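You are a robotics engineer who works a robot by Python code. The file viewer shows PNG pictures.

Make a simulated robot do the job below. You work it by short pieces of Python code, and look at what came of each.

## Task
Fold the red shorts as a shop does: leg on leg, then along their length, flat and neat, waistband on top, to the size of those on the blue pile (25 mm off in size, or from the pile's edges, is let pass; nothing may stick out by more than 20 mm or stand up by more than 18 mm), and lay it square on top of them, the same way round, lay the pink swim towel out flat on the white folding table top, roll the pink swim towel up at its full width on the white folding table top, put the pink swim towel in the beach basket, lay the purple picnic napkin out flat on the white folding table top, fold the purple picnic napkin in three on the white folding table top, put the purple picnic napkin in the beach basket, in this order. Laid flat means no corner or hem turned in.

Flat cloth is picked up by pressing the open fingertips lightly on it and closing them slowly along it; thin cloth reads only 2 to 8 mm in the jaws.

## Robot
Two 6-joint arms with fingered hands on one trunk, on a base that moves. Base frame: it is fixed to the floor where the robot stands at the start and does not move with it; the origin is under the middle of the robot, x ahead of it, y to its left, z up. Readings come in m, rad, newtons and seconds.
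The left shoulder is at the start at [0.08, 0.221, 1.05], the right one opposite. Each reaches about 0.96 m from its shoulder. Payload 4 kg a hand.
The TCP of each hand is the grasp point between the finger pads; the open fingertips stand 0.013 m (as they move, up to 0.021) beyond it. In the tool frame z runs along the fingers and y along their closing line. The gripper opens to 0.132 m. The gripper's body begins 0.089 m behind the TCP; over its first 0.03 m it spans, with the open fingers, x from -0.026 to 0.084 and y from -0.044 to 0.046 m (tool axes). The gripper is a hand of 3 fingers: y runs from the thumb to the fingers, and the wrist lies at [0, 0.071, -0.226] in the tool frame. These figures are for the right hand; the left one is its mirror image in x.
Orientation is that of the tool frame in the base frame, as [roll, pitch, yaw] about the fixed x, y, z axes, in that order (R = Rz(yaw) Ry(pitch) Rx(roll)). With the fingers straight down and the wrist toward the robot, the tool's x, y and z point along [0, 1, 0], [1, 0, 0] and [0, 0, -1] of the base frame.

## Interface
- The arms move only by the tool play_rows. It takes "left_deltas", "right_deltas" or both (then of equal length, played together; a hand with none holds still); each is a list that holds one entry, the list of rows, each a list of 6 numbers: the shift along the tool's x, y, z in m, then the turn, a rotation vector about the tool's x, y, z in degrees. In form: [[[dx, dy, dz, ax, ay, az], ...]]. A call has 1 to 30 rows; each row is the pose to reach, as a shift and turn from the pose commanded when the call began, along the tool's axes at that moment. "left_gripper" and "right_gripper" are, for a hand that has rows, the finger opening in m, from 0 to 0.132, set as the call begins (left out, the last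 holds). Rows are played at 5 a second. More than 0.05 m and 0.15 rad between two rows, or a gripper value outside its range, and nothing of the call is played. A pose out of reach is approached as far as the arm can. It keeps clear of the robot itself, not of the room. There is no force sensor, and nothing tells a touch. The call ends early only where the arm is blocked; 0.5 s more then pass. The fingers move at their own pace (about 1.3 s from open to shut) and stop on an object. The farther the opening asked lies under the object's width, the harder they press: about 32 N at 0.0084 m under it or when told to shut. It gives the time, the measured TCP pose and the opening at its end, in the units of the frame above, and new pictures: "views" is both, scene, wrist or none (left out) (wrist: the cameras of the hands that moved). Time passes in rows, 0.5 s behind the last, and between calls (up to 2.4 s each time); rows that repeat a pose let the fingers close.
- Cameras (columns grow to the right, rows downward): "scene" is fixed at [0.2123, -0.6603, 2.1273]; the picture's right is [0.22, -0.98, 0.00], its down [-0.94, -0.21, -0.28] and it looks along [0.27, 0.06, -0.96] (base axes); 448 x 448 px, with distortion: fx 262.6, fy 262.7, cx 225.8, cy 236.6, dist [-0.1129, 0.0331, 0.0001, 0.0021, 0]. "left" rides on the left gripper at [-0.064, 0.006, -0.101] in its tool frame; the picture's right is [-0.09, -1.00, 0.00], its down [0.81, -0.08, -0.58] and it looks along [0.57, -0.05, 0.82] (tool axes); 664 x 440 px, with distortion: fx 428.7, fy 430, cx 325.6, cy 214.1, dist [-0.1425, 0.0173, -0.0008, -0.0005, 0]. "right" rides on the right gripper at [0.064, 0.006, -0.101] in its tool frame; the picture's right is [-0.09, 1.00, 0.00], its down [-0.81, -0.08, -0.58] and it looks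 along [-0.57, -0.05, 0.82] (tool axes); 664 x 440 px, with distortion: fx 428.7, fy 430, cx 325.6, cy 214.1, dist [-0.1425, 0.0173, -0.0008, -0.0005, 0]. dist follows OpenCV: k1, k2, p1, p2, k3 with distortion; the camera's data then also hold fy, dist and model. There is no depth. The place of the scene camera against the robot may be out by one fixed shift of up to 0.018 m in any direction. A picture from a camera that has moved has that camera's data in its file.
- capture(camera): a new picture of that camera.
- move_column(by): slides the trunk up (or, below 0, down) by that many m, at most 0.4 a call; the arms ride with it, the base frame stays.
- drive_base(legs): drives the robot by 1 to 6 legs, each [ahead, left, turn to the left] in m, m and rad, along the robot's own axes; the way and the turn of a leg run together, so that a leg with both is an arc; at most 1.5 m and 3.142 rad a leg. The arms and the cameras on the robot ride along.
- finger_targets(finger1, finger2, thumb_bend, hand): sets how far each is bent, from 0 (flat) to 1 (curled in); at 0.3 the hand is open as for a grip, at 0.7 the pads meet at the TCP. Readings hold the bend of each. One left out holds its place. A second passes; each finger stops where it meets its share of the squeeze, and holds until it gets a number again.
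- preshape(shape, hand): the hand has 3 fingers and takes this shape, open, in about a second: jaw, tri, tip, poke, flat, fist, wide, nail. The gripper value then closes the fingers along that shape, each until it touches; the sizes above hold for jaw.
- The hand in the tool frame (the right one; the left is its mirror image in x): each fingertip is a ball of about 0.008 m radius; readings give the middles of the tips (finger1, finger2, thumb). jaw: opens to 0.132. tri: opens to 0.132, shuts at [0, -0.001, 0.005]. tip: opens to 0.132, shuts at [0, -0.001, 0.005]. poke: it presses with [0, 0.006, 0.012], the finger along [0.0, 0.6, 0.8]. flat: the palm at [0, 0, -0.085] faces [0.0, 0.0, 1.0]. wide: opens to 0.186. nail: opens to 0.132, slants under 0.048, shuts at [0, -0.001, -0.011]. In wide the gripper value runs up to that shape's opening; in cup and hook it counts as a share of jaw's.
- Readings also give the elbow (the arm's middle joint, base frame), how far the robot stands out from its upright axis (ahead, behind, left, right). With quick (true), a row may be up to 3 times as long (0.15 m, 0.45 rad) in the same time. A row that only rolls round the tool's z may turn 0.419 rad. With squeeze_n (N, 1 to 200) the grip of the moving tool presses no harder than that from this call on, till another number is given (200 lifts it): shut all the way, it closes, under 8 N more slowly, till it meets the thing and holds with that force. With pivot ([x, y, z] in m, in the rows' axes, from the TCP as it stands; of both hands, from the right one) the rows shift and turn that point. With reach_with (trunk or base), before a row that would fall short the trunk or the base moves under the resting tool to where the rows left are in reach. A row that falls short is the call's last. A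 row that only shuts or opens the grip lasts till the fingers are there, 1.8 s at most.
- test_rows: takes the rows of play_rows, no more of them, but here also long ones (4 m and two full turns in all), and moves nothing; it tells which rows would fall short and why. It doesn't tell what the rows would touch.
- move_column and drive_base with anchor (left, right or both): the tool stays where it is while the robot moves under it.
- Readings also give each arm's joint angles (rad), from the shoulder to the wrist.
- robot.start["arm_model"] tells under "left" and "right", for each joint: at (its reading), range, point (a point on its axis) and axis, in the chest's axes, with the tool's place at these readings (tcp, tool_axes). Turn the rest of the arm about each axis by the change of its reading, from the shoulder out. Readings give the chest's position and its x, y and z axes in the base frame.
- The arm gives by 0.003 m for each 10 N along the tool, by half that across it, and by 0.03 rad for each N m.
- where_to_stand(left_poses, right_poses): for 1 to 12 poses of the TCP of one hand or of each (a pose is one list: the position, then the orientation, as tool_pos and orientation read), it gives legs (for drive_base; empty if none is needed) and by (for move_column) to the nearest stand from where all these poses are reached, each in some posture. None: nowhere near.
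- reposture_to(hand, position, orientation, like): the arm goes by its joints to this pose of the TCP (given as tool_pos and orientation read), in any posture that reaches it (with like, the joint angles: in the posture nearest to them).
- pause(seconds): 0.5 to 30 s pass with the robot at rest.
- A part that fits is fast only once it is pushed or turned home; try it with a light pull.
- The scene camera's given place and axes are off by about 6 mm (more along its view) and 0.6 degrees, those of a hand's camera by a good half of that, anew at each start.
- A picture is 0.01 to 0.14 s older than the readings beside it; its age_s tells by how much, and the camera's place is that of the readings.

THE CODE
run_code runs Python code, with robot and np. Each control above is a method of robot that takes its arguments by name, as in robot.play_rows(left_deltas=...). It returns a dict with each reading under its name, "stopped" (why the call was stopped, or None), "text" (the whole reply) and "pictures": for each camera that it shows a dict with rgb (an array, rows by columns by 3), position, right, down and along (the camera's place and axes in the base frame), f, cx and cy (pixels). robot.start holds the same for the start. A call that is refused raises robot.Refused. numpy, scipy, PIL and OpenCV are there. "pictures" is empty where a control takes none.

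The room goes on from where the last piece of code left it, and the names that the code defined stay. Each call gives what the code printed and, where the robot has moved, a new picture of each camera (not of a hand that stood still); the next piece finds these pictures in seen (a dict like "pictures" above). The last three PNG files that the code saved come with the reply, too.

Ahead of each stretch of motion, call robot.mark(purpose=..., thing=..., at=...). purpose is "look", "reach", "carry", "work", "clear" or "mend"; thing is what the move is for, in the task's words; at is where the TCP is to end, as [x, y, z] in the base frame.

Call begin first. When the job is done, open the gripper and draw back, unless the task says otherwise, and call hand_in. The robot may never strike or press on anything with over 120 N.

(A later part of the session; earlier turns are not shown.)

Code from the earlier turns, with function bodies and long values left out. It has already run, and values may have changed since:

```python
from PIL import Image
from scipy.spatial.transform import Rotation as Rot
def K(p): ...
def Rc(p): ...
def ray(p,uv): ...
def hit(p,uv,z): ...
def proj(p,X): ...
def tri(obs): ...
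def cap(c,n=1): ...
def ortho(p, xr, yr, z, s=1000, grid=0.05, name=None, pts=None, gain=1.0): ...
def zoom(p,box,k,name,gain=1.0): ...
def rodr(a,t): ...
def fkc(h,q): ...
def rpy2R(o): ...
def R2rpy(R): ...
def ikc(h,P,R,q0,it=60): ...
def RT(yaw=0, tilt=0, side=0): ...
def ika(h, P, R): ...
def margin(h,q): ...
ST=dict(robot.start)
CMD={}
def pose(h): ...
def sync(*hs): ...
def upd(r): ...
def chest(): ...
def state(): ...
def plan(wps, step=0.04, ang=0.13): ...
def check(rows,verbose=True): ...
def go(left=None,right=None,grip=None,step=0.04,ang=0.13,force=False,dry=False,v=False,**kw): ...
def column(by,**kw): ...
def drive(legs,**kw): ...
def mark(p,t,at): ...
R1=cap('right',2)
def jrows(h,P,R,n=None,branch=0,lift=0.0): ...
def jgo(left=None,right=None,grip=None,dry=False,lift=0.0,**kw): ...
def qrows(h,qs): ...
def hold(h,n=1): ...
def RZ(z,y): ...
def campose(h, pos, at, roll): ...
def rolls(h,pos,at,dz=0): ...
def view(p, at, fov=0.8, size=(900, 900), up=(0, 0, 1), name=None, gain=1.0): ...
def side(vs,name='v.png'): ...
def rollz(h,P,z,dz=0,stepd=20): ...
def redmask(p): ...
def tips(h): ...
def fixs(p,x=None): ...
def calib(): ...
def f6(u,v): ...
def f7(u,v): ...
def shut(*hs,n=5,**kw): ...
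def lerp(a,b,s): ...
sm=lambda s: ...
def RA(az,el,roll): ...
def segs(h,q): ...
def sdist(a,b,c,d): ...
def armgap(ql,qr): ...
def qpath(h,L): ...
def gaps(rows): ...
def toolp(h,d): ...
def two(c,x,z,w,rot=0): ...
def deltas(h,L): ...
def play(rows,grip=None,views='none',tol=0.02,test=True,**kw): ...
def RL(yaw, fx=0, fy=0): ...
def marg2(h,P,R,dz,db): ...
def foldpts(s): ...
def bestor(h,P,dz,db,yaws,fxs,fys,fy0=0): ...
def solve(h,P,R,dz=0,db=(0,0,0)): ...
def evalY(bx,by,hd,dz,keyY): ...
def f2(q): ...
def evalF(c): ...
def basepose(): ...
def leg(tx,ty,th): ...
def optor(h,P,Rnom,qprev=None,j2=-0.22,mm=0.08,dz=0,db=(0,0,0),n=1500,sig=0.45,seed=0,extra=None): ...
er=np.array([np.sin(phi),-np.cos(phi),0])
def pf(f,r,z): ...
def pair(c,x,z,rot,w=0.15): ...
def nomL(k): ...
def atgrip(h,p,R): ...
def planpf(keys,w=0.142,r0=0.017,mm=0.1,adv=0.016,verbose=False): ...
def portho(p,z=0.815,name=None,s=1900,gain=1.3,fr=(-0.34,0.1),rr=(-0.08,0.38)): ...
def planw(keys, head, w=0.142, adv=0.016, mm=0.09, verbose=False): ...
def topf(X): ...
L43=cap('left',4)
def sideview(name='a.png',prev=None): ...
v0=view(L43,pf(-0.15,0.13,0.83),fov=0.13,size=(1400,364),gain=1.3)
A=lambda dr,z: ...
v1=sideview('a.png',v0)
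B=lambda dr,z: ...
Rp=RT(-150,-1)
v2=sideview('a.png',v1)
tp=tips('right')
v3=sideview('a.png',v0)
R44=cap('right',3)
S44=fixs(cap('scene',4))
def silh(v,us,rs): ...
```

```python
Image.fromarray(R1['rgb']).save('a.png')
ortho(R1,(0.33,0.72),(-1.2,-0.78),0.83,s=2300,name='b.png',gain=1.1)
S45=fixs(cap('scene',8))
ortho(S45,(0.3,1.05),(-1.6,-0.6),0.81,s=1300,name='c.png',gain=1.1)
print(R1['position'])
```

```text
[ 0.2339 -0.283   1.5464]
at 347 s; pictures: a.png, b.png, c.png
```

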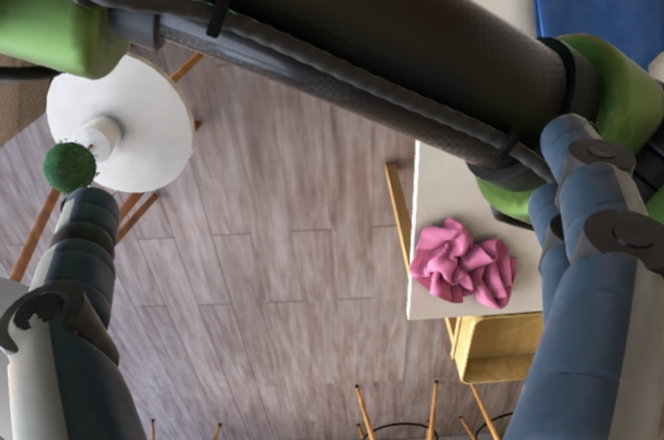

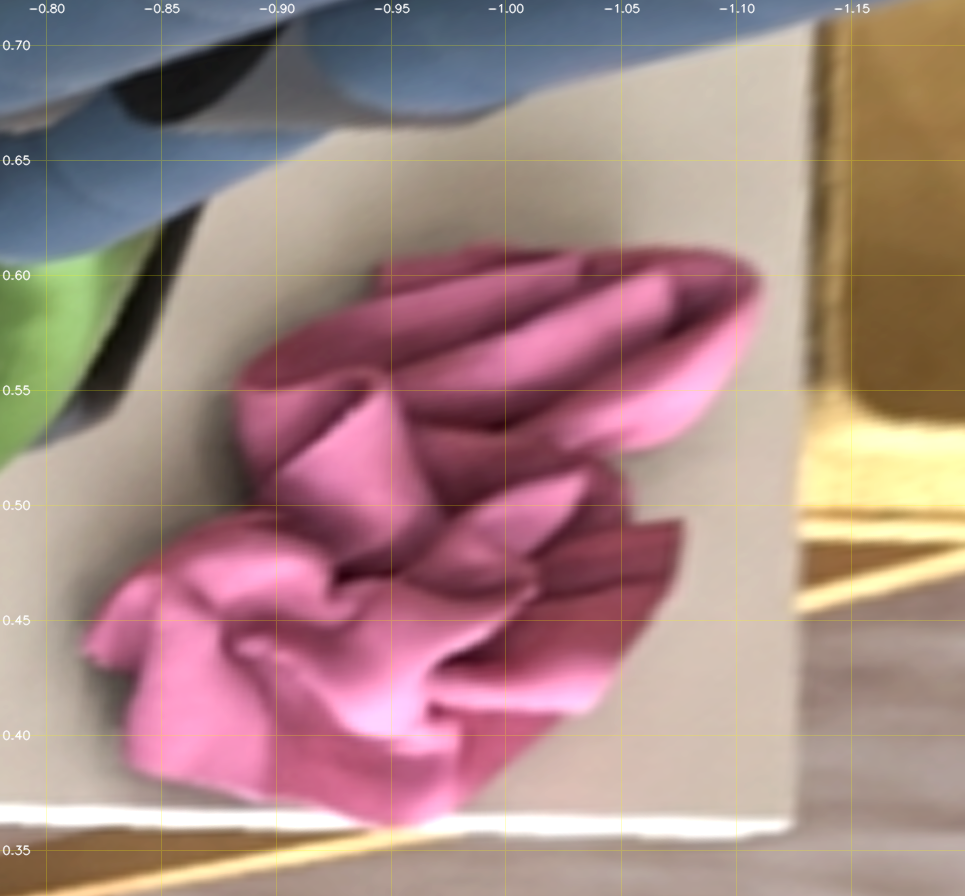

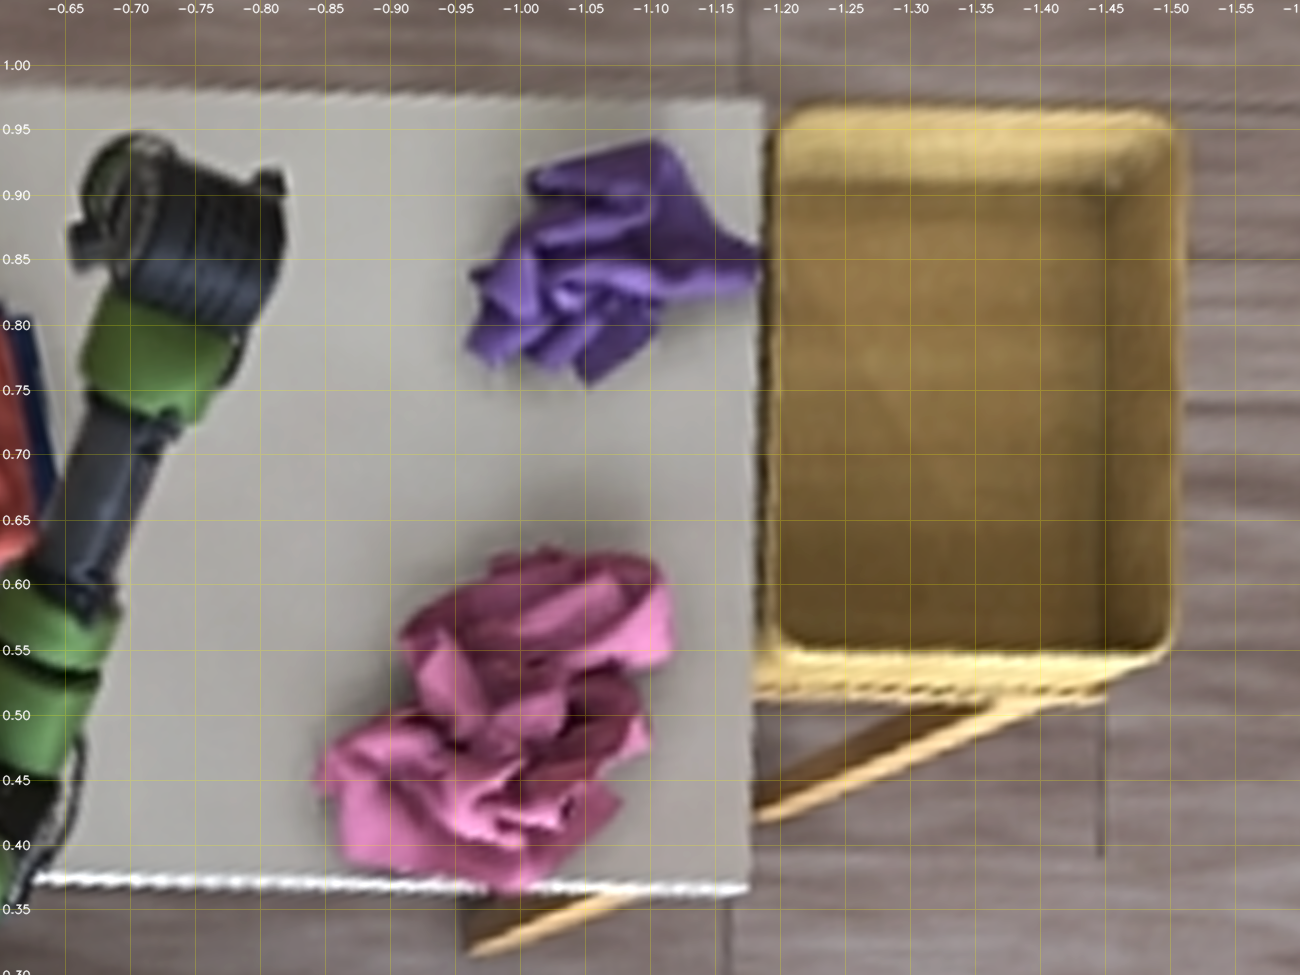

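```python
pos=np.array([0.50,-0.98,1.17]);at=np.array([0.50,-0.99,0.82])
for r in range(-180,180,20):
    P,R=campose('right',pos,at,r);q,m=solve('right',P,R)
    if m>0.1: print(r,P.round(2),'z',R[:,2].round(2),'y',R[:,1].round(2),q.round(2),round(m,2),'dR %.0f'%np.degrees(Rot.from_matrix(R.T@CMD['right'][1]).magnitude()))
```

```text
-160 [ 0.49 -0.98  1.05] z [-0.54  0.17 -0.82] y [0.27 0.96 0.02] [ 0.64  0.77  0.    1.19 -0.94 -1.87 -2.65] 0.14 dR 128
60 [ 0.51 -0.99  1.05] z [ 0.29 -0.52 -0.8 ] y [-0.82 -0.56  0.07] [ 0.98  0.32  0.    1.96  0.73 -1.73  1.47] 0.28 dR 40
80 [ 0.5  -0.99  1.05] z [ 0.1  -0.59 -0.8 ] y [-0.97 -0.25  0.06] [ 0.88  0.28  0.    2.02  0.46 -1.54  1.76] 0.47 dR 37
100 [ 0.5  -0.99  1.05] z [-0.1  -0.59 -0.8 ] y [-0.99  0.1   0.05] [ 0.77  0.28  0.    2.01  0.14 -1.41  2.1 ] 0.56 dR 44
120 [ 0.5  -0.99  1.05] z [-0.29 -0.52 -0.8 ] y [-0.9   0.43  0.04] [ 0.68  0.33  0.    1.93 -0.2  -1.39  2.45] 0.56 dR 57
140 [ 0.5  -0.99  1.05] z [-0.44 -0.39 -0.81] y [-0.7   0.71  0.03] [ 0.62  0.42  0.    1.79 -0.5  -1.44  2.78] 0.22 dR 73
at 347 s; pictures: none, as the robot has not moved
```

```python
P,R=campose('right',pos,at,85)
mark('reach','pink swim towel',P)
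jgo(right=(P,R),left=(np.array([0.62,-0.12,1.08]),RT(130,-10)),grip={'right':0.132})
state()
R46=cap('right',4)
Image.fromarray(R46['rgb']).resize((1328,880),Image.BICUBIC).save('a.png')
ortho(R46,(0.33,0.72),(-1.2,-0.78),0.82,s=2300,name='b.png',gain=1.2)
```

```text
left [ 0.6185 -0.1194  1.079 ] err [-0.0015  0.0006 -0.001 ] rot err 0.5 w 0.1317 q [ 0.31  0.03  0.    2.48  0.77 -1.84  2.6 ]
right [ 0.503  -0.9899  1.0511] err [0.0001 0.0014 0.0011] rot err 0.3 w 0.1316 q [ 0.86  0.26  0.    2.03  0.38 -1.49  1.84]
base [0.1577, -0.2584, -0.154] chest [0.1553, -0.2869, 1.402] t 349.1
at 349 s; pictures: scene, right, left, a.png, b.png
```

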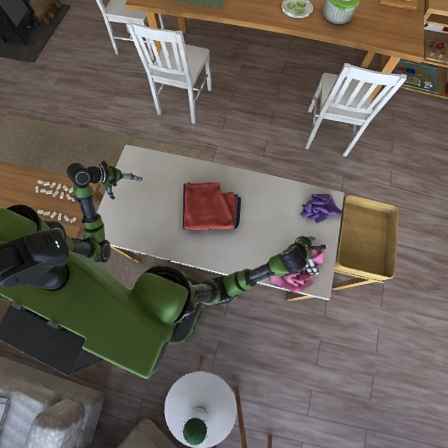

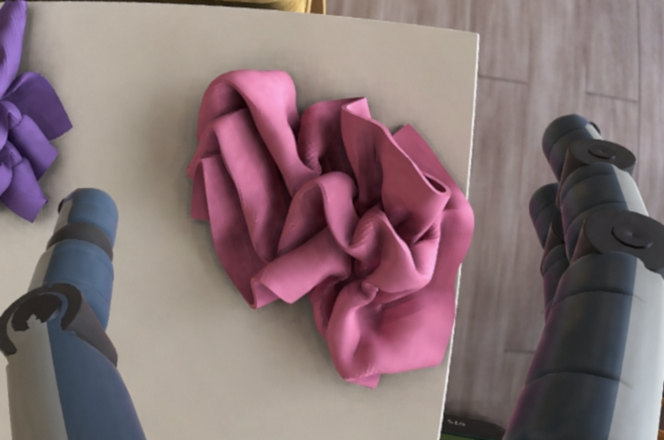

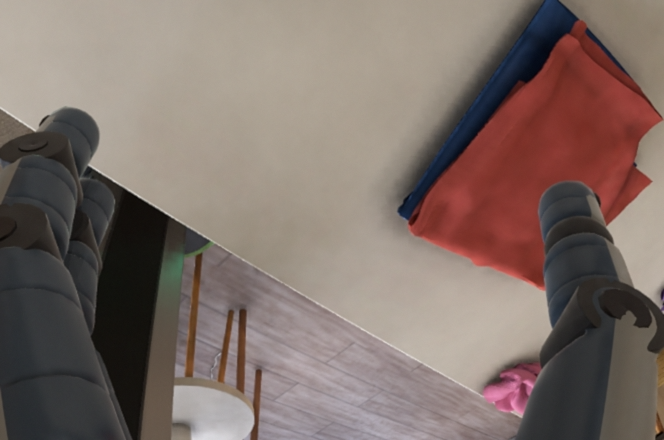

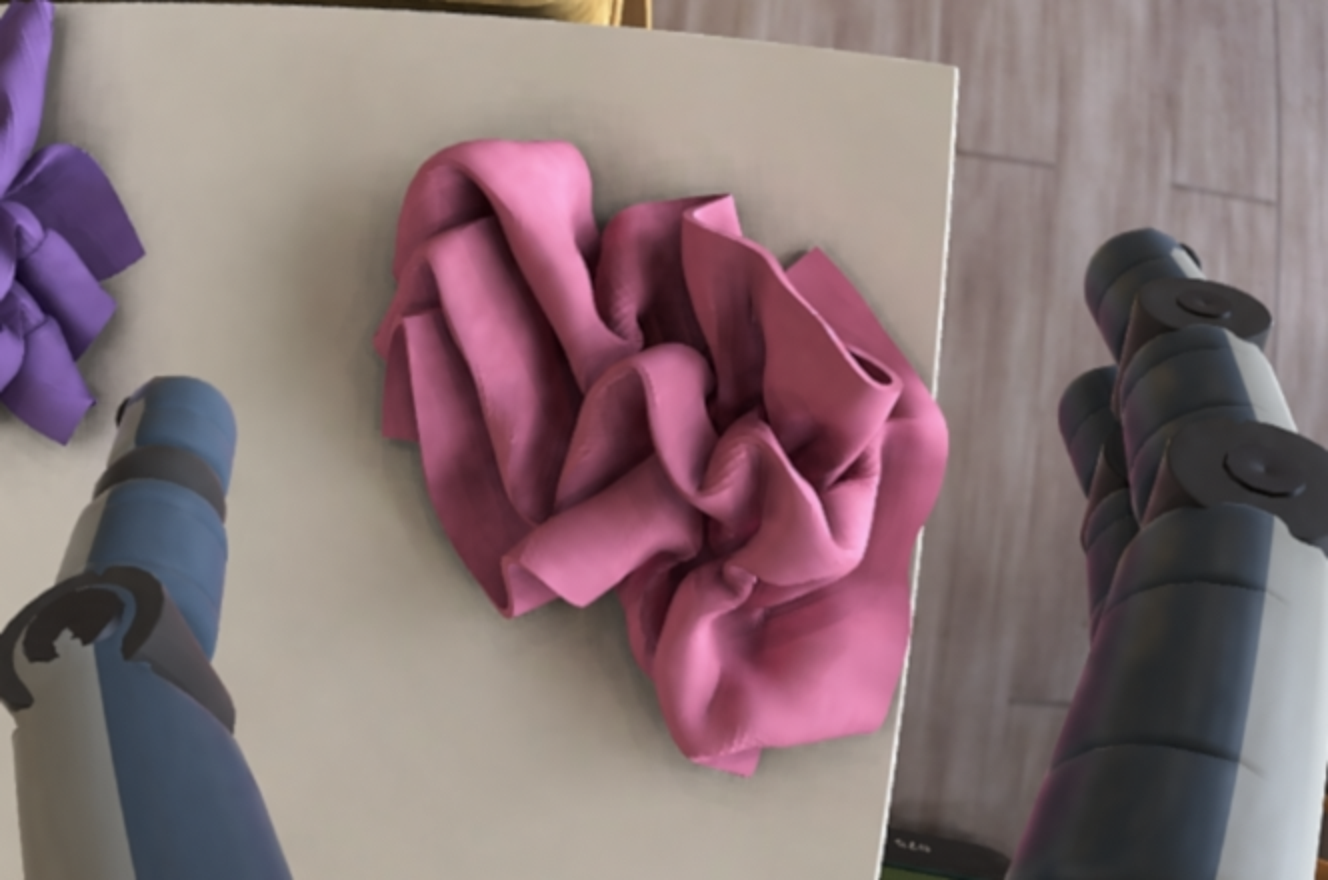

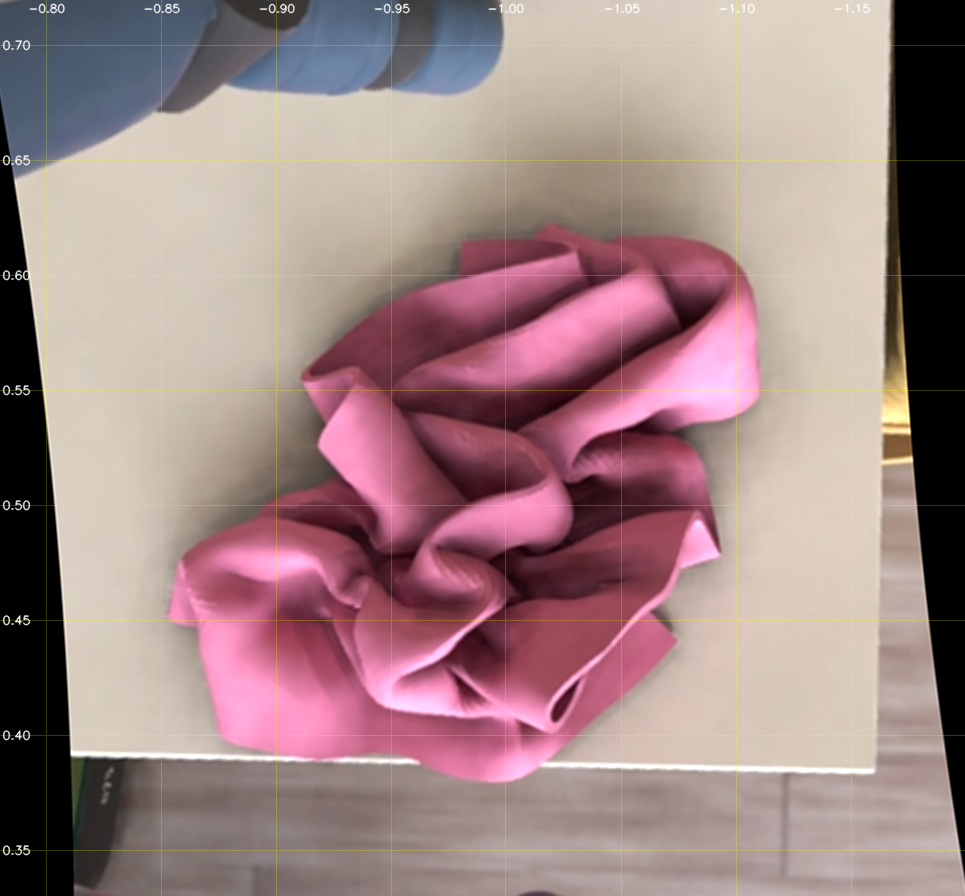

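```python
for nm,uv in {'A':(192.5,218.5),'B':(409,124),'B1':(394,134),'B2':(450,177),'C':(375,387.5),'D':(187.5,172)}.items():
    print(nm,hit(R46,uv,0.783).round(4))
ortho(R46,(0.36,0.54),(-1.15,-0.97),0.783,s=4500,name='a.png',gain=1.4,grid=0.02)
ortho(R46,(0.54,0.70),(-1.08,-0.90),0.783,s=4500,name='b.png',gain=1.4,grid=0.02)
ortho(R46,(0.36,0.54),(-0.95,-0.78),0.783,s=4500,name='c.png',gain=1.4,grid=0.02)
```

```text
A [ 0.625  -0.9801  0.783 ]
B [ 0.4339 -1.0832  0.783 ]
B1 [ 0.4472 -1.0726  0.783 ]
B2 [ 0.3924 -1.0378  0.783 ]
C [ 0.4451 -0.8398  0.783 ]
D [ 0.6338 -1.0223  0.783 ]
at 349 s; pictures: a.png, b.png, c.png
```

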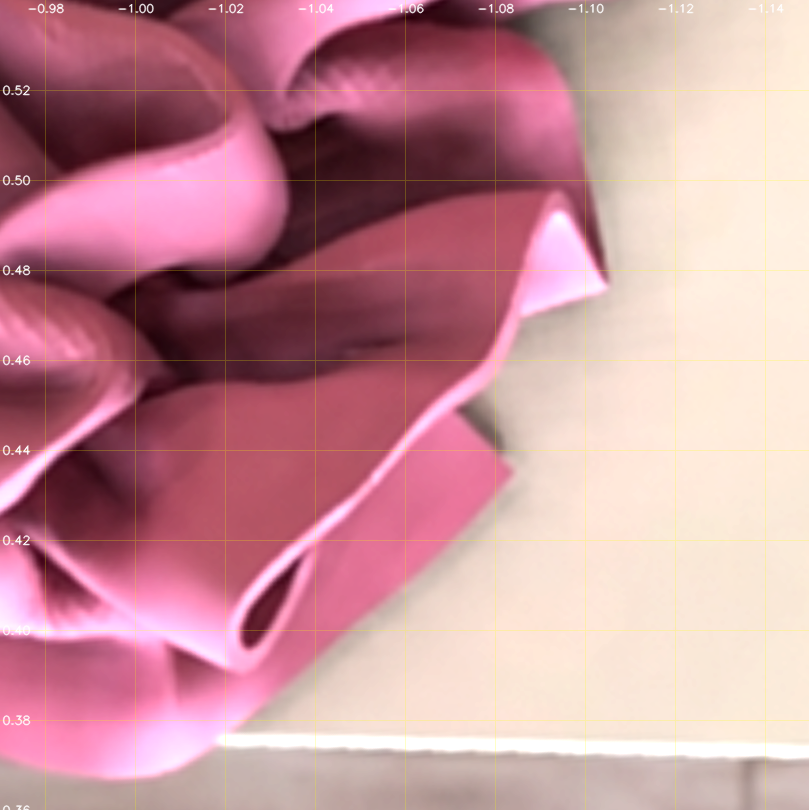

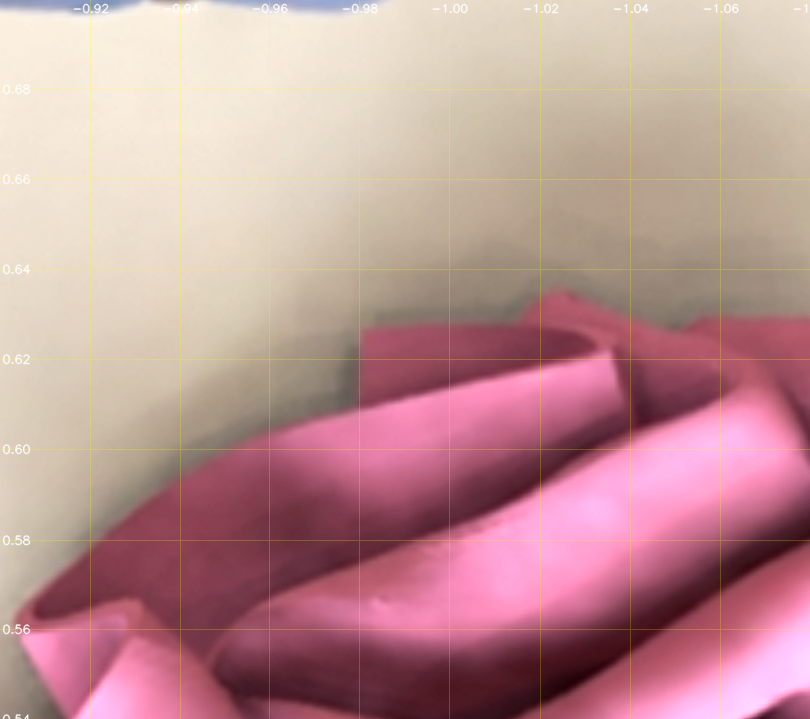

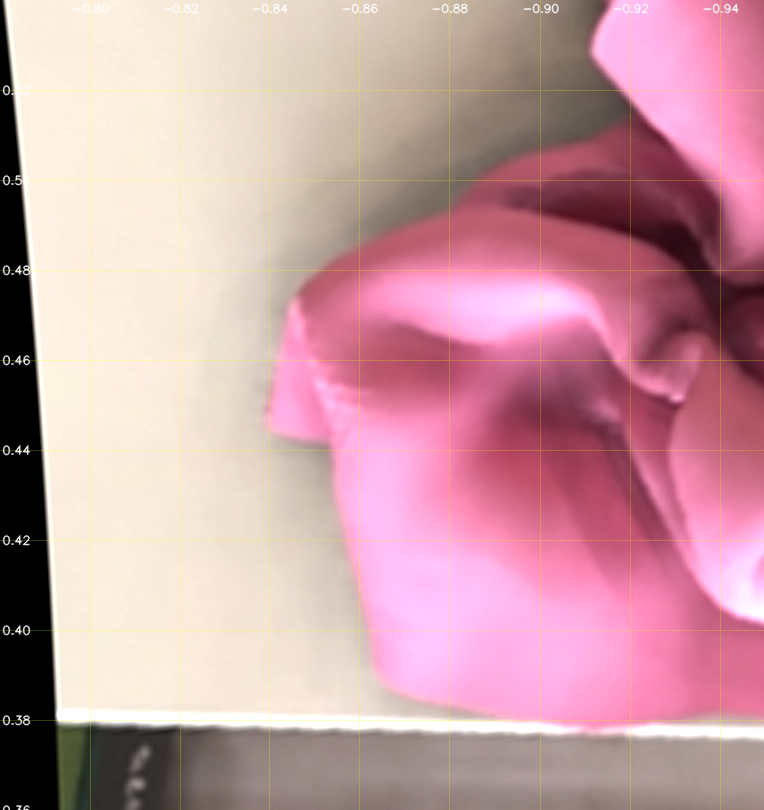

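```python
print({k:v for k,v in ST.items() if 'stand' in k or 'out' in k or 'extent' in k})
pos=np.array([0.43,-1.15,1.06]);at=np.array([0.46,-1.06,0.82])
for r in range(-180,180,15):
    P,R=campose('right',pos,at,r);q,m=solve('right',P,R)
    if m>0.1: print(r,P.round(2),'z',R[:,2].round(2),'y',R[:,1].round(2),q.round(2),round(m,2),'dR %.0f'%np.degrees(Rot.from_matrix(R.T@CMD['right'][1]).magnitude()))
```

```text
{'stands out': [0.541, 0.29, 0.336, 0.717], "left joints allow a turn about the tool's z of": [0.349, -0.349], "right joints allow a turn about the tool's z of": [1.047, -0.698], 'right hand out of reach, approached as far as the arm can': "row 11 (row 11: the arm would meet the robot's body; short by 0.013 m and 0.035 rad)"}
-180 [ 0.44 -1.12  0.95] z [-0.07 -0.22 -0.97] y [-0.97  0.23  0.02] [ 1.07  0.58  0.    1.33  0.45 -1.34  2.08] 0.67 dR 33
-165 [ 0.44 -1.12  0.95] z [-0.21 -0.16 -0.97] y [-0.88  0.45  0.12] [ 1.02  0.61  0.    1.29  0.22 -1.3   2.35] 0.65 dR 45
-150 [ 0.44 -1.11  0.95] z [-0.32 -0.06 -0.94] y [-0.73  0.65  0.21] [ 0.97  0.67  0.    1.18 -0.01 -1.29  2.62] 0.38 dR 58
-135 [ 0.44 -1.11  0.95] z [-0.41  0.05 -0.91] y [-0.53  0.8   0.29] [ 0.93  0.77  0.    1.01 -0.21 -1.31  2.89] 0.11 dR 72
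120 [ 0.45 -1.11  0.95] z [ 0.48 -0.12 -0.87] y [-0.68 -0.68 -0.28] [ 1.26  0.75  0.    0.89  1.06 -1.81  1.01] 0.19 dR 43
135 [ 0.45 -1.11  0.95] z [ 0.36 -0.2  -0.91] y [-0.85 -0.48 -0.23] [ 1.23  0.65  0.    1.11  0.99 -1.67  1.29] 0.34 dR 31
150 [ 0.45 -1.12  0.95] z [ 0.22 -0.24 -0.94] y [-0.95 -0.25 -0.16] [ 1.19  0.6   0.    1.24  0.86 -1.53  1.55] 0.48 dR 24
165 [ 0.45 -1.12  0.95] z [ 0.07 -0.25 -0.97] y [-1.   -0.01 -0.07] [ 1.13  0.57  0.    1.32  0.67 -1.42  1.81] 0.59 dR 25
at 349 s; pictures: none, as the robot has not moved
```

```python
P,R=campose('right',pos,at,165)
mark('reach','pink swim towel',P)
go(right=[(P,R)],grip={'right':0.10})
state()
R47=cap('right',4)
Image.fromarray(np.clip(R47['rgb']*1.15,0,255).astype(np.uint8)).resize((1328,880),Image.BICUBIC).save('a.png')
```

```text
left [ 0.6186 -0.1171  1.0784] err [-0.0014  0.0029 -0.0016] rot err 0.3 w 0.1317 q [ 0.31  0.04  0.    2.48  0.78 -1.85  2.6 ]
right [ 0.4464 -1.1153  0.9465] err [0.0005 0.0005 0.001 ] rot err 0.2 w 0.1001 q [ 1.14  0.56  0.    1.33  0.67 -1.42  1.8 ]
base [0.1577, -0.2583, -0.154] chest [0.1554, -0.2871, 1.402] t 351.0
at 351 s; pictures: scene, right, a.png
```

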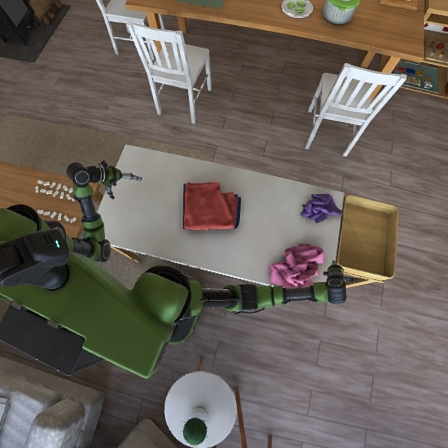

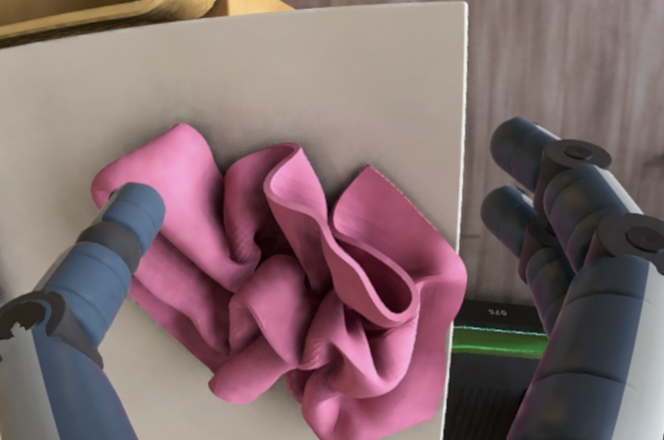

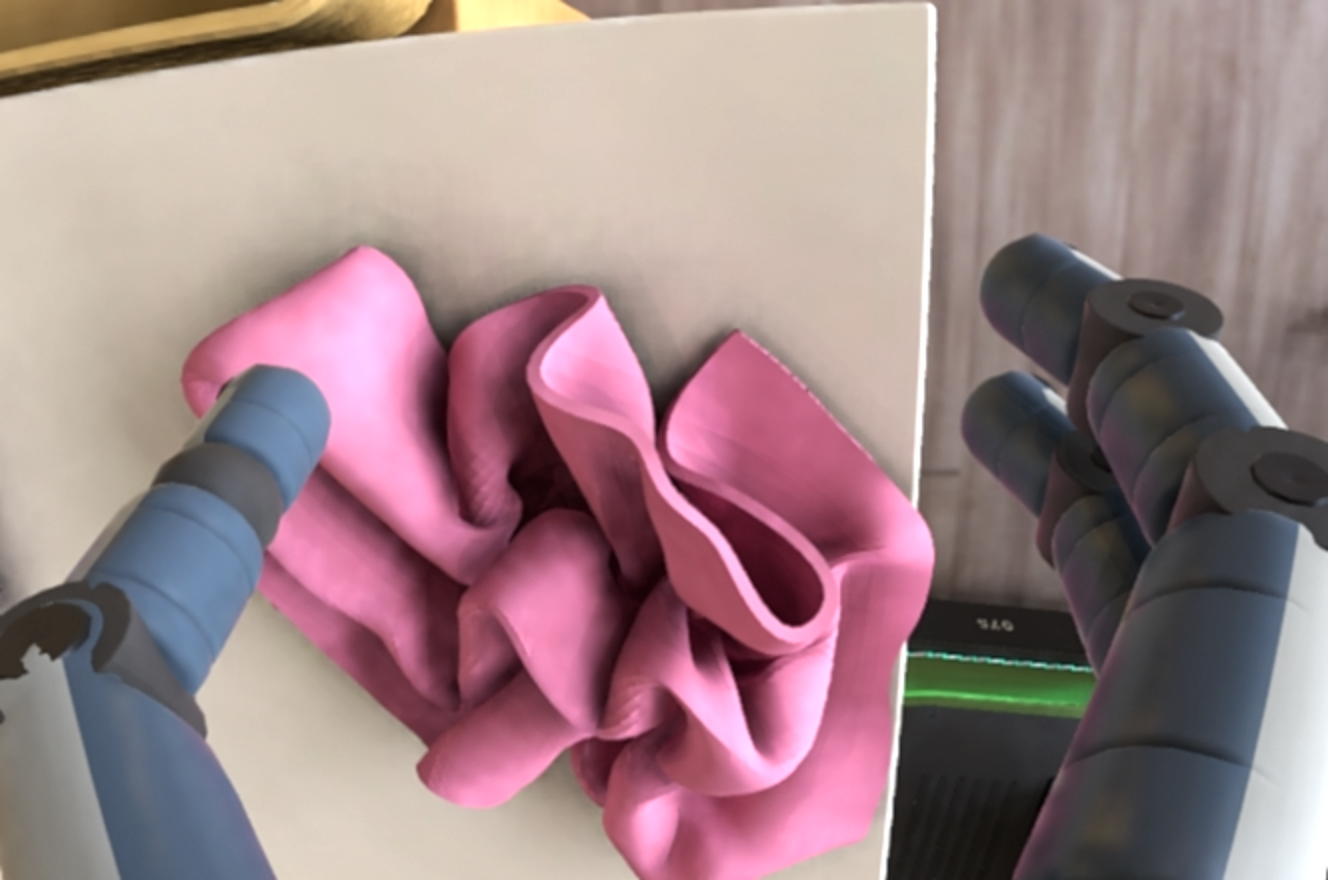

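```python
B_,e=tri([(R46,(409,124)),(R47,(368.5,165))]);print(B_,e)
print('loop tip',tri([(R46,(446,192)),(R47,(400,322))]))
print('E',tri([(R46,(367,98)),(R47,(299,144))]))
print('Etop',tri([(R46,(343,107)),(R47,(266,186))]))
print('bulge',tri([(R46,(473,220)),(R47,(466,275))]))
for uv in [(400,192),(440,235),(333,215)]: print(hit(R47,uv,0.79).round(3))
ortho(R47,(0.34,0.54),(-1.15,-0.95),0.79,s=4500,name='a.png',gain=1.2,grid=0.02)
```

```text
[ 0.4352 -1.0825  0.7868] [array([-0.7, -0.4]), array([1. , 0.3])]
loop tip (array([ 0.4197, -1.0153,  0.866 ]), [array([-2.1, -0.7]), array([2.8, 1. ])])
E (array([ 0.477 , -1.1004,  0.7971]), [array([-1.7, -1.1]), array([2.6, 1. ])])
Etop (array([ 0.4964, -1.0822,  0.8225]), [array([ 0.1, -0. ]), array([-0.1, -0.1])])
bulge (array([ 0.3697, -1.    ,  0.788 ]), [array([-0., -0.]), array([0.1, 0. ])])
[ 0.416 -1.064  0.79 ]
[ 0.389 -1.033  0.79 ]
[ 0.461 -1.05   0.79 ]
at 351 s; pictures: a.png
```

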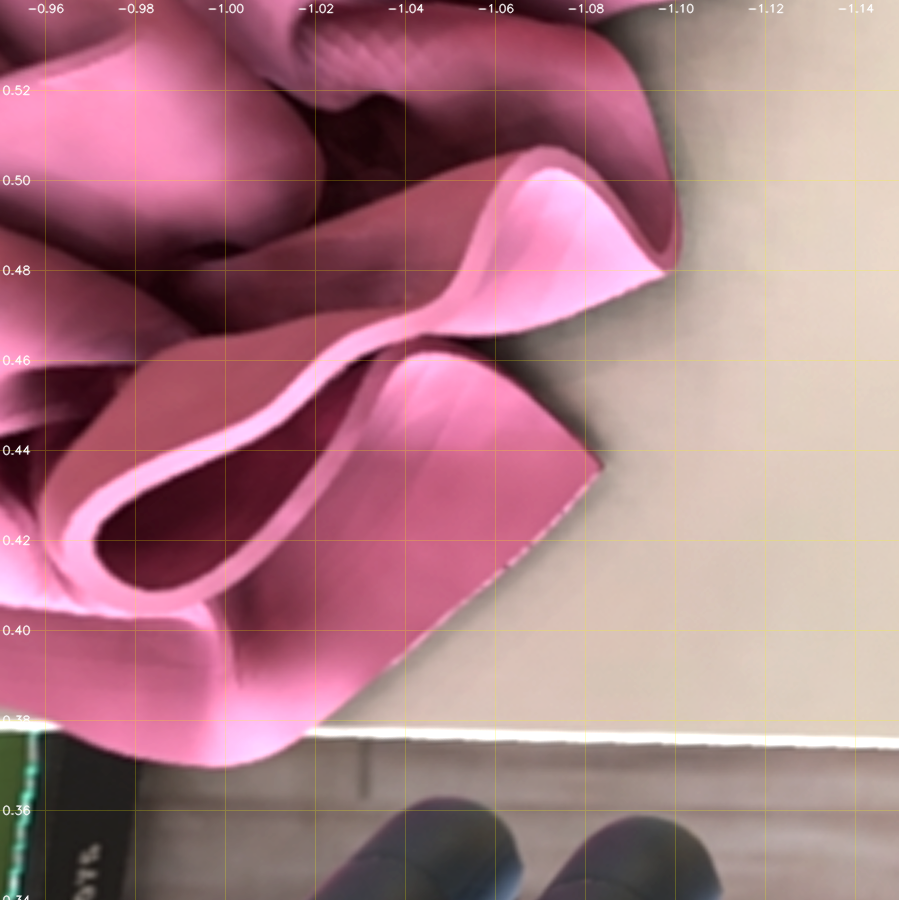

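```python
Rg=RT(-168,-3,6)
Pg=np.array([0.421,-1.064,0.7945])
print(solve('right',Pg,Rg))
mark('reach','pink swim towel',Pg)
go(right=[(Pg+[-0.003,-0.02,0.06],Rg),Pg+[0,-0.003,0.012]],step=[0.03,0.015],grip={'right':0.04},v=True)
state();print(tips('right').round(3))
R48=cap('right',2);Image.fromarray(np.clip(R48['rgb']*1.15,0,255).astype(np.uint8)).save('a.png')
```

```text
(array([ 1.1729,  0.5487,  0.    ,  0.9351,  0.7554, -1.3863,  1.4551]), np.float64(0.6208137630412216))
chk right n 8 margin 0.50 elbowz 1.09 jump 0.08 qend [ 1.17  0.55  0.    0.97  0.75 -1.41  1.48]  []
left [ 0.6192 -0.1181  1.0787] err [-0.0008  0.0019 -0.0013] rot err 0.3 w 0.1317 q [ 0.31  0.04  0.    2.48  0.78 -1.85  2.6 ]
right [ 0.4224 -1.0681  0.8099] err [ 0.0014 -0.0011  0.0034] rot err 0.6 w 0.0394 q [ 1.18  0.56  0.    0.96  0.75 -1.42  1.48]
base [0.1577, -0.2584, -0.154] chest [0.1546, -0.2874, 1.4021] t 353.9
[[ 0.398 -1.086  0.805]
 [ 0.393 -1.063  0.802]
 [ 0.45  -1.062  0.807]]
at 354 s; pictures: scene, right, a.png
```

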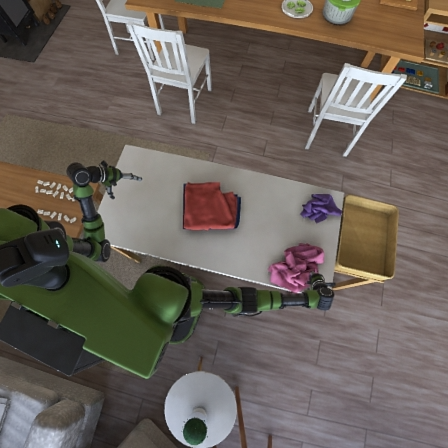

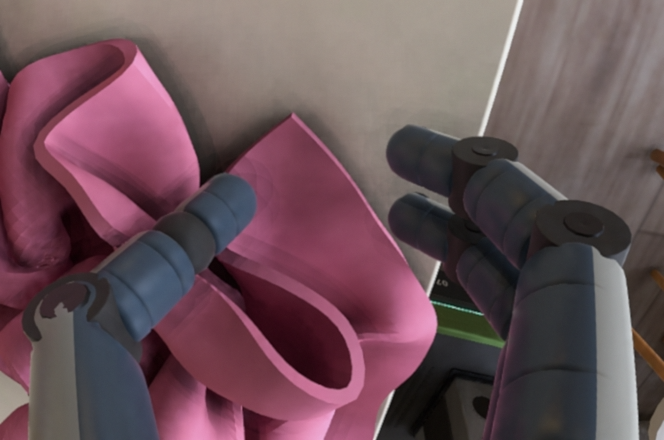

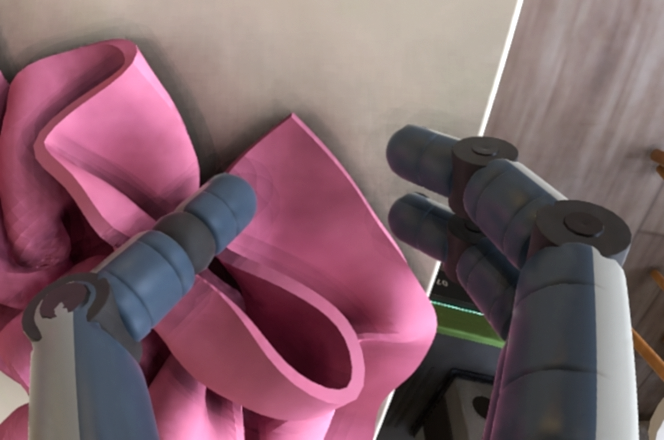

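```python
go(right=[(np.array([0.421,-1.059,0.7915]),RT(-168,-2,4))],step=0.006)
state();print(tips('right').round(3))
shut('right',n=6)
R48=cap('right',2);Image.fromarray(np.clip(R48['rgb']*1.15,0,255).astype(np.uint8)).save('a.png')
```

```text
left [ 0.6191 -0.1177  1.0786] err [-0.0009  0.0023 -0.0014] rot err 0.3 w 0.1317 q [ 0.31  0.04  0.    2.48  0.78 -1.85  2.6 ]
right [ 0.4223 -1.0607  0.7965] err [ 0.0013 -0.0017  0.005 ] rot err 0.3 w 0.0397 q [ 1.17  0.56  0.    0.91  0.74 -1.4   1.48]
base [0.1577, -0.2584, -0.154] chest [0.1544, -0.2875, 1.401] t 355.1
[[ 0.397 -1.078  0.791]
 [ 0.393 -1.055  0.79 ]
 [ 0.45  -1.055  0.794]]
right w 0.0 [[0.0118, 0.0025, 0.0061], [-0.0118, 0.0051, 0.0058], [-0.0002, -0.0081, 0.0045]]
at 358 s; pictures: scene, right, a.png
```

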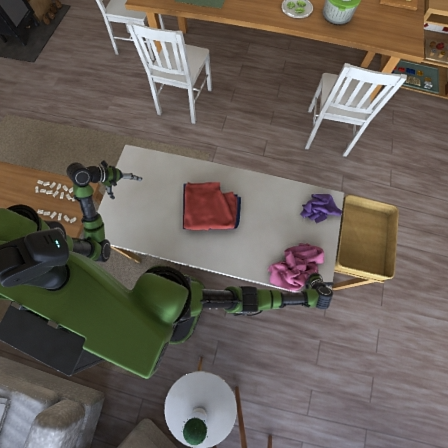

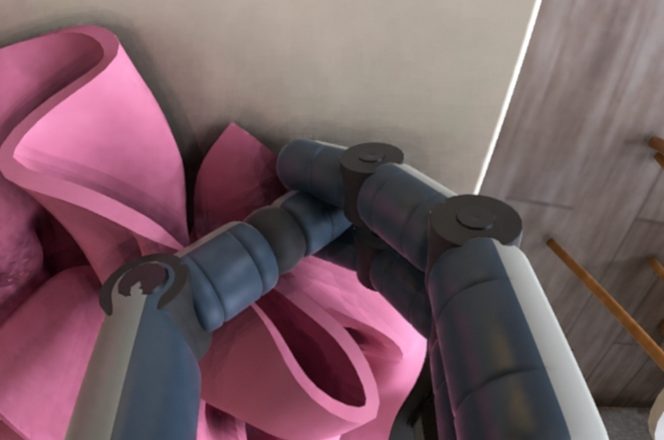

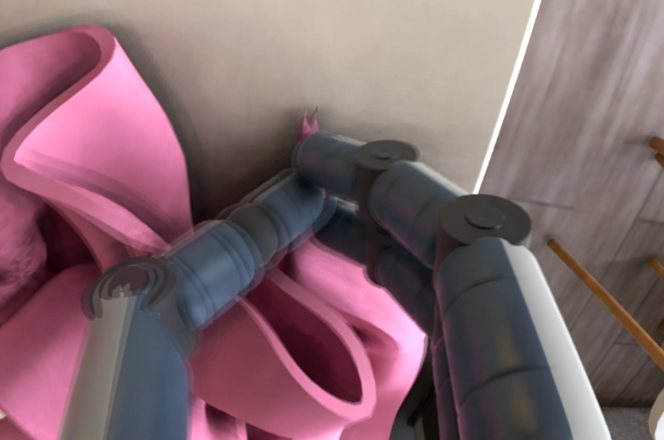

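```python
R49=cap('right',3);zoom(R49,(130,60,480,330),3,'a.png',1.4)
r=robot.capture(camera='right');print(r['text'][:900])
```

```text
taken
at 358 s; pictures: a.png
```

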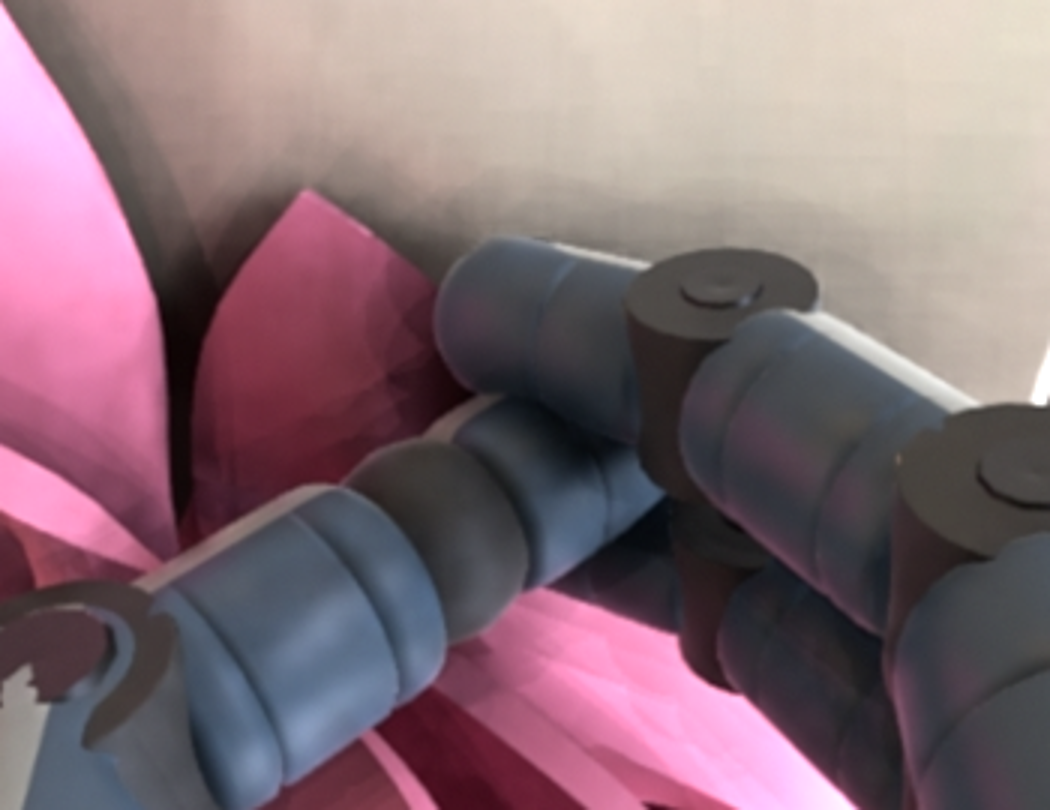

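```python
Rg=RT(-222,0,0)
e_=np.array([-0.68,0.73,0]);n_=np.array([0.73,0.68,0])
Pg=np.array([0.435,-1.083,0.796])+0.038*e_+0.013*n_
print(Pg,solve('right',Pg,Rg))
mark('mend','pink swim towel',Pg)
go(right=[np.array([0.419,-1.064,0.815]),(Pg+[0,0,0.03]-0.012*n_,Rg)],step=[0.01,0.02],grip={'right':0.04},v=True)
state();print(tips('right').round(3))
R50=cap('right',3);Image.fromarray(np.clip(R50['rgb']*1.15,0,255).astype(np.uint8)).save('a.png')
ortho(R50,(0.34,0.50),(-1.13,-0.97),0.786,s=4500,name='b.png',gain=1.2,grid=0.02,pts=tips('right'))
```

```text
[ 0.4186 -1.0464  0.796 ] (array([ 1.087 ,  0.3828,  0.    ,  1.2161,  0.3753, -0.9785,  2.5178]), np.float64(0.484174026300936))
chk right n 11 margin 0.47 elbowz 1.06 jump 0.14 qend [ 1.11  0.39  0.    1.29  0.37 -1.06  2.53]  []
left [ 0.6193 -0.118   1.0787] err [-0.0007  0.002  -0.0013] rot err 0.3 w 0.1317 q [ 0.31  0.04  0.    2.48  0.78 -1.85  2.6 ]
right [ 0.4115 -1.0547  0.8293] err [ 0.0016 -0.0001  0.0033] rot err 0.3 w 0.0399 q [ 1.11  0.39  0.    1.3   0.38 -1.06  2.52]
base [0.1577, -0.2584, -0.154] chest [0.1541, -0.2882, 1.4012] t 361.4
[[ 0.383 -1.045  0.824]
 [ 0.399 -1.028  0.824]
 [ 0.433 -1.074  0.825]]
at 361 s; pictures: scene, right, a.png, b.png
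```

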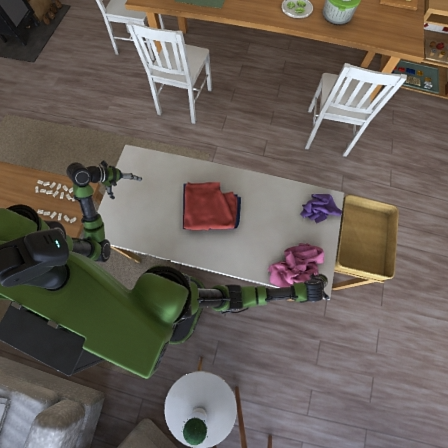

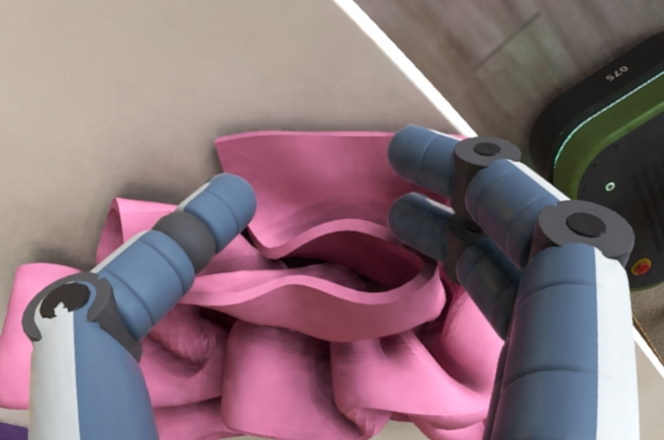

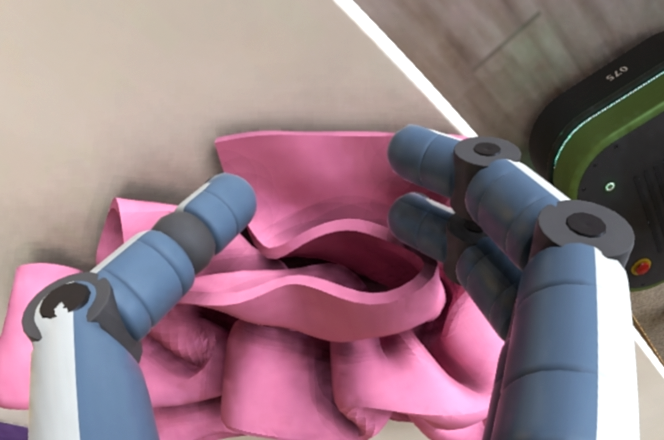

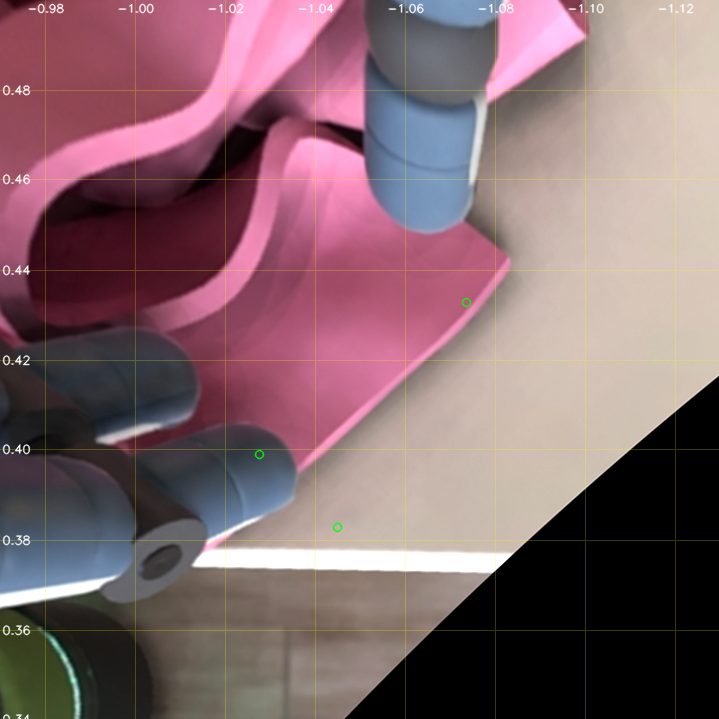

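```python
Pg=np.array([0.424,-1.045,0.792])
go(right=[Pg+[0,0,0.012]-0.004*n_,Pg],step=[0.012,0.006])
state();print(tips('right').round(3))
R51=cap('right',1)
play({'right':hold('right',8)},grip={'right':0.0},squeeze_n=14)
print(ST['right_gripper_width'],ST['right_fingertips'])
R52=cap('right',1);side([R51['rgb'],R52['rgb']],'a.png')
```

```text
left [ 0.619  -0.1178  1.0786] err [-0.001   0.0022 -0.0014] rot err 0.3 w 0.1317 q [ 0.31  0.04  0.    2.48  0.78 -1.85  2.6 ]
right [ 0.425  -1.0452  0.7964] err [ 0.001  -0.0002  0.0044] rot err 0.3 w 0.0402 q [ 1.08  0.38  0.    1.21  0.38 -0.97  2.52]
base [0.1577, -0.2584, -0.154] chest [0.1548, -0.2867, 1.401] t 363.1
[[ 0.396 -1.035  0.791]
 [ 0.413 -1.018  0.791]
 [ 0.446 -1.064  0.792]]
0.0 [[0.0123, 0.0081, 0.006], [-0.013, 0.0097, 0.0059], [0.0009, -0.0111, 0.0047]]
at 366 s; pictures: scene, right, a.png
```

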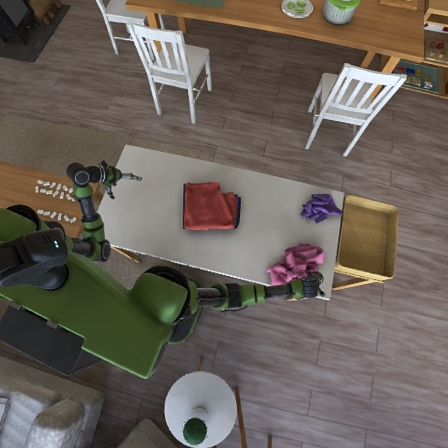

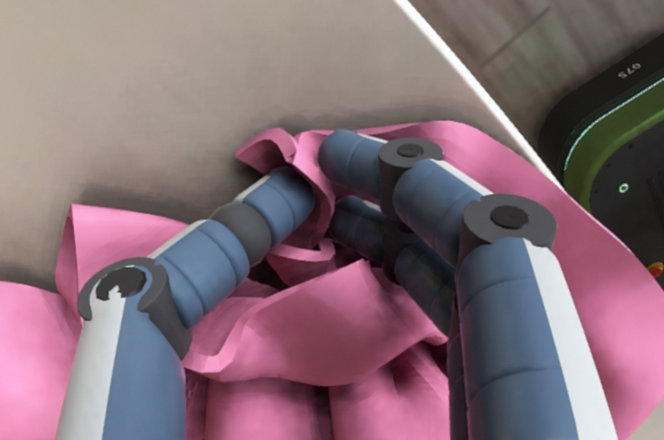

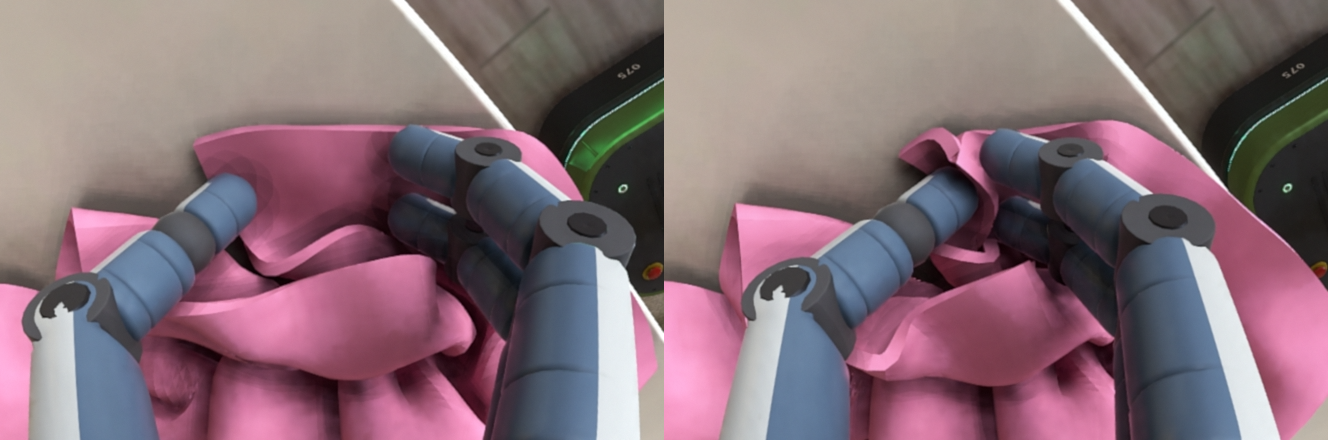

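```python
mark('carry','pink swim towel',[0.47,-1.02,1.1])
go(right=[np.array([0.425,-1.045,0.83]),(np.array([0.46,-1.02,0.98]),RT(-200,-5,8)),(np.array([0.49,-1.0,1.12]),RT(-180,-15,15))],step=[0.012,0.03,0.035],v=True)
state();print(ST['right_fingertips'])
```

```text
chk right n 15 margin 0.34 elbowz 1.05 jump 0.09 qend [ 1.04  0.5   0.    1.95  0.75 -1.67  2.27]  []
left [ 0.6185 -0.1178  1.0786] err [-0.0015  0.0022 -0.0014] rot err 0.3 w 0.1317 q [ 0.31  0.04  0.    2.48  0.78 -1.85  2.6 ]
right [ 0.4894 -0.9982  1.1225] err [-0.0006  0.0018  0.0025] rot err 0.3 w 0.0 q [ 1.05  0.48  0.    1.97  0.76 -1.68  2.26]
base [0.1577, -0.2584, -0.154] chest [0.1545, -0.2871, 1.4005] t 369.4
[[0.0117, 0.006, 0.0051], [-0.0124, 0.0057, 0.0047], [-0.0005, -0.0087, 0.0044]]
at 370 s; pictures: scene, right
```

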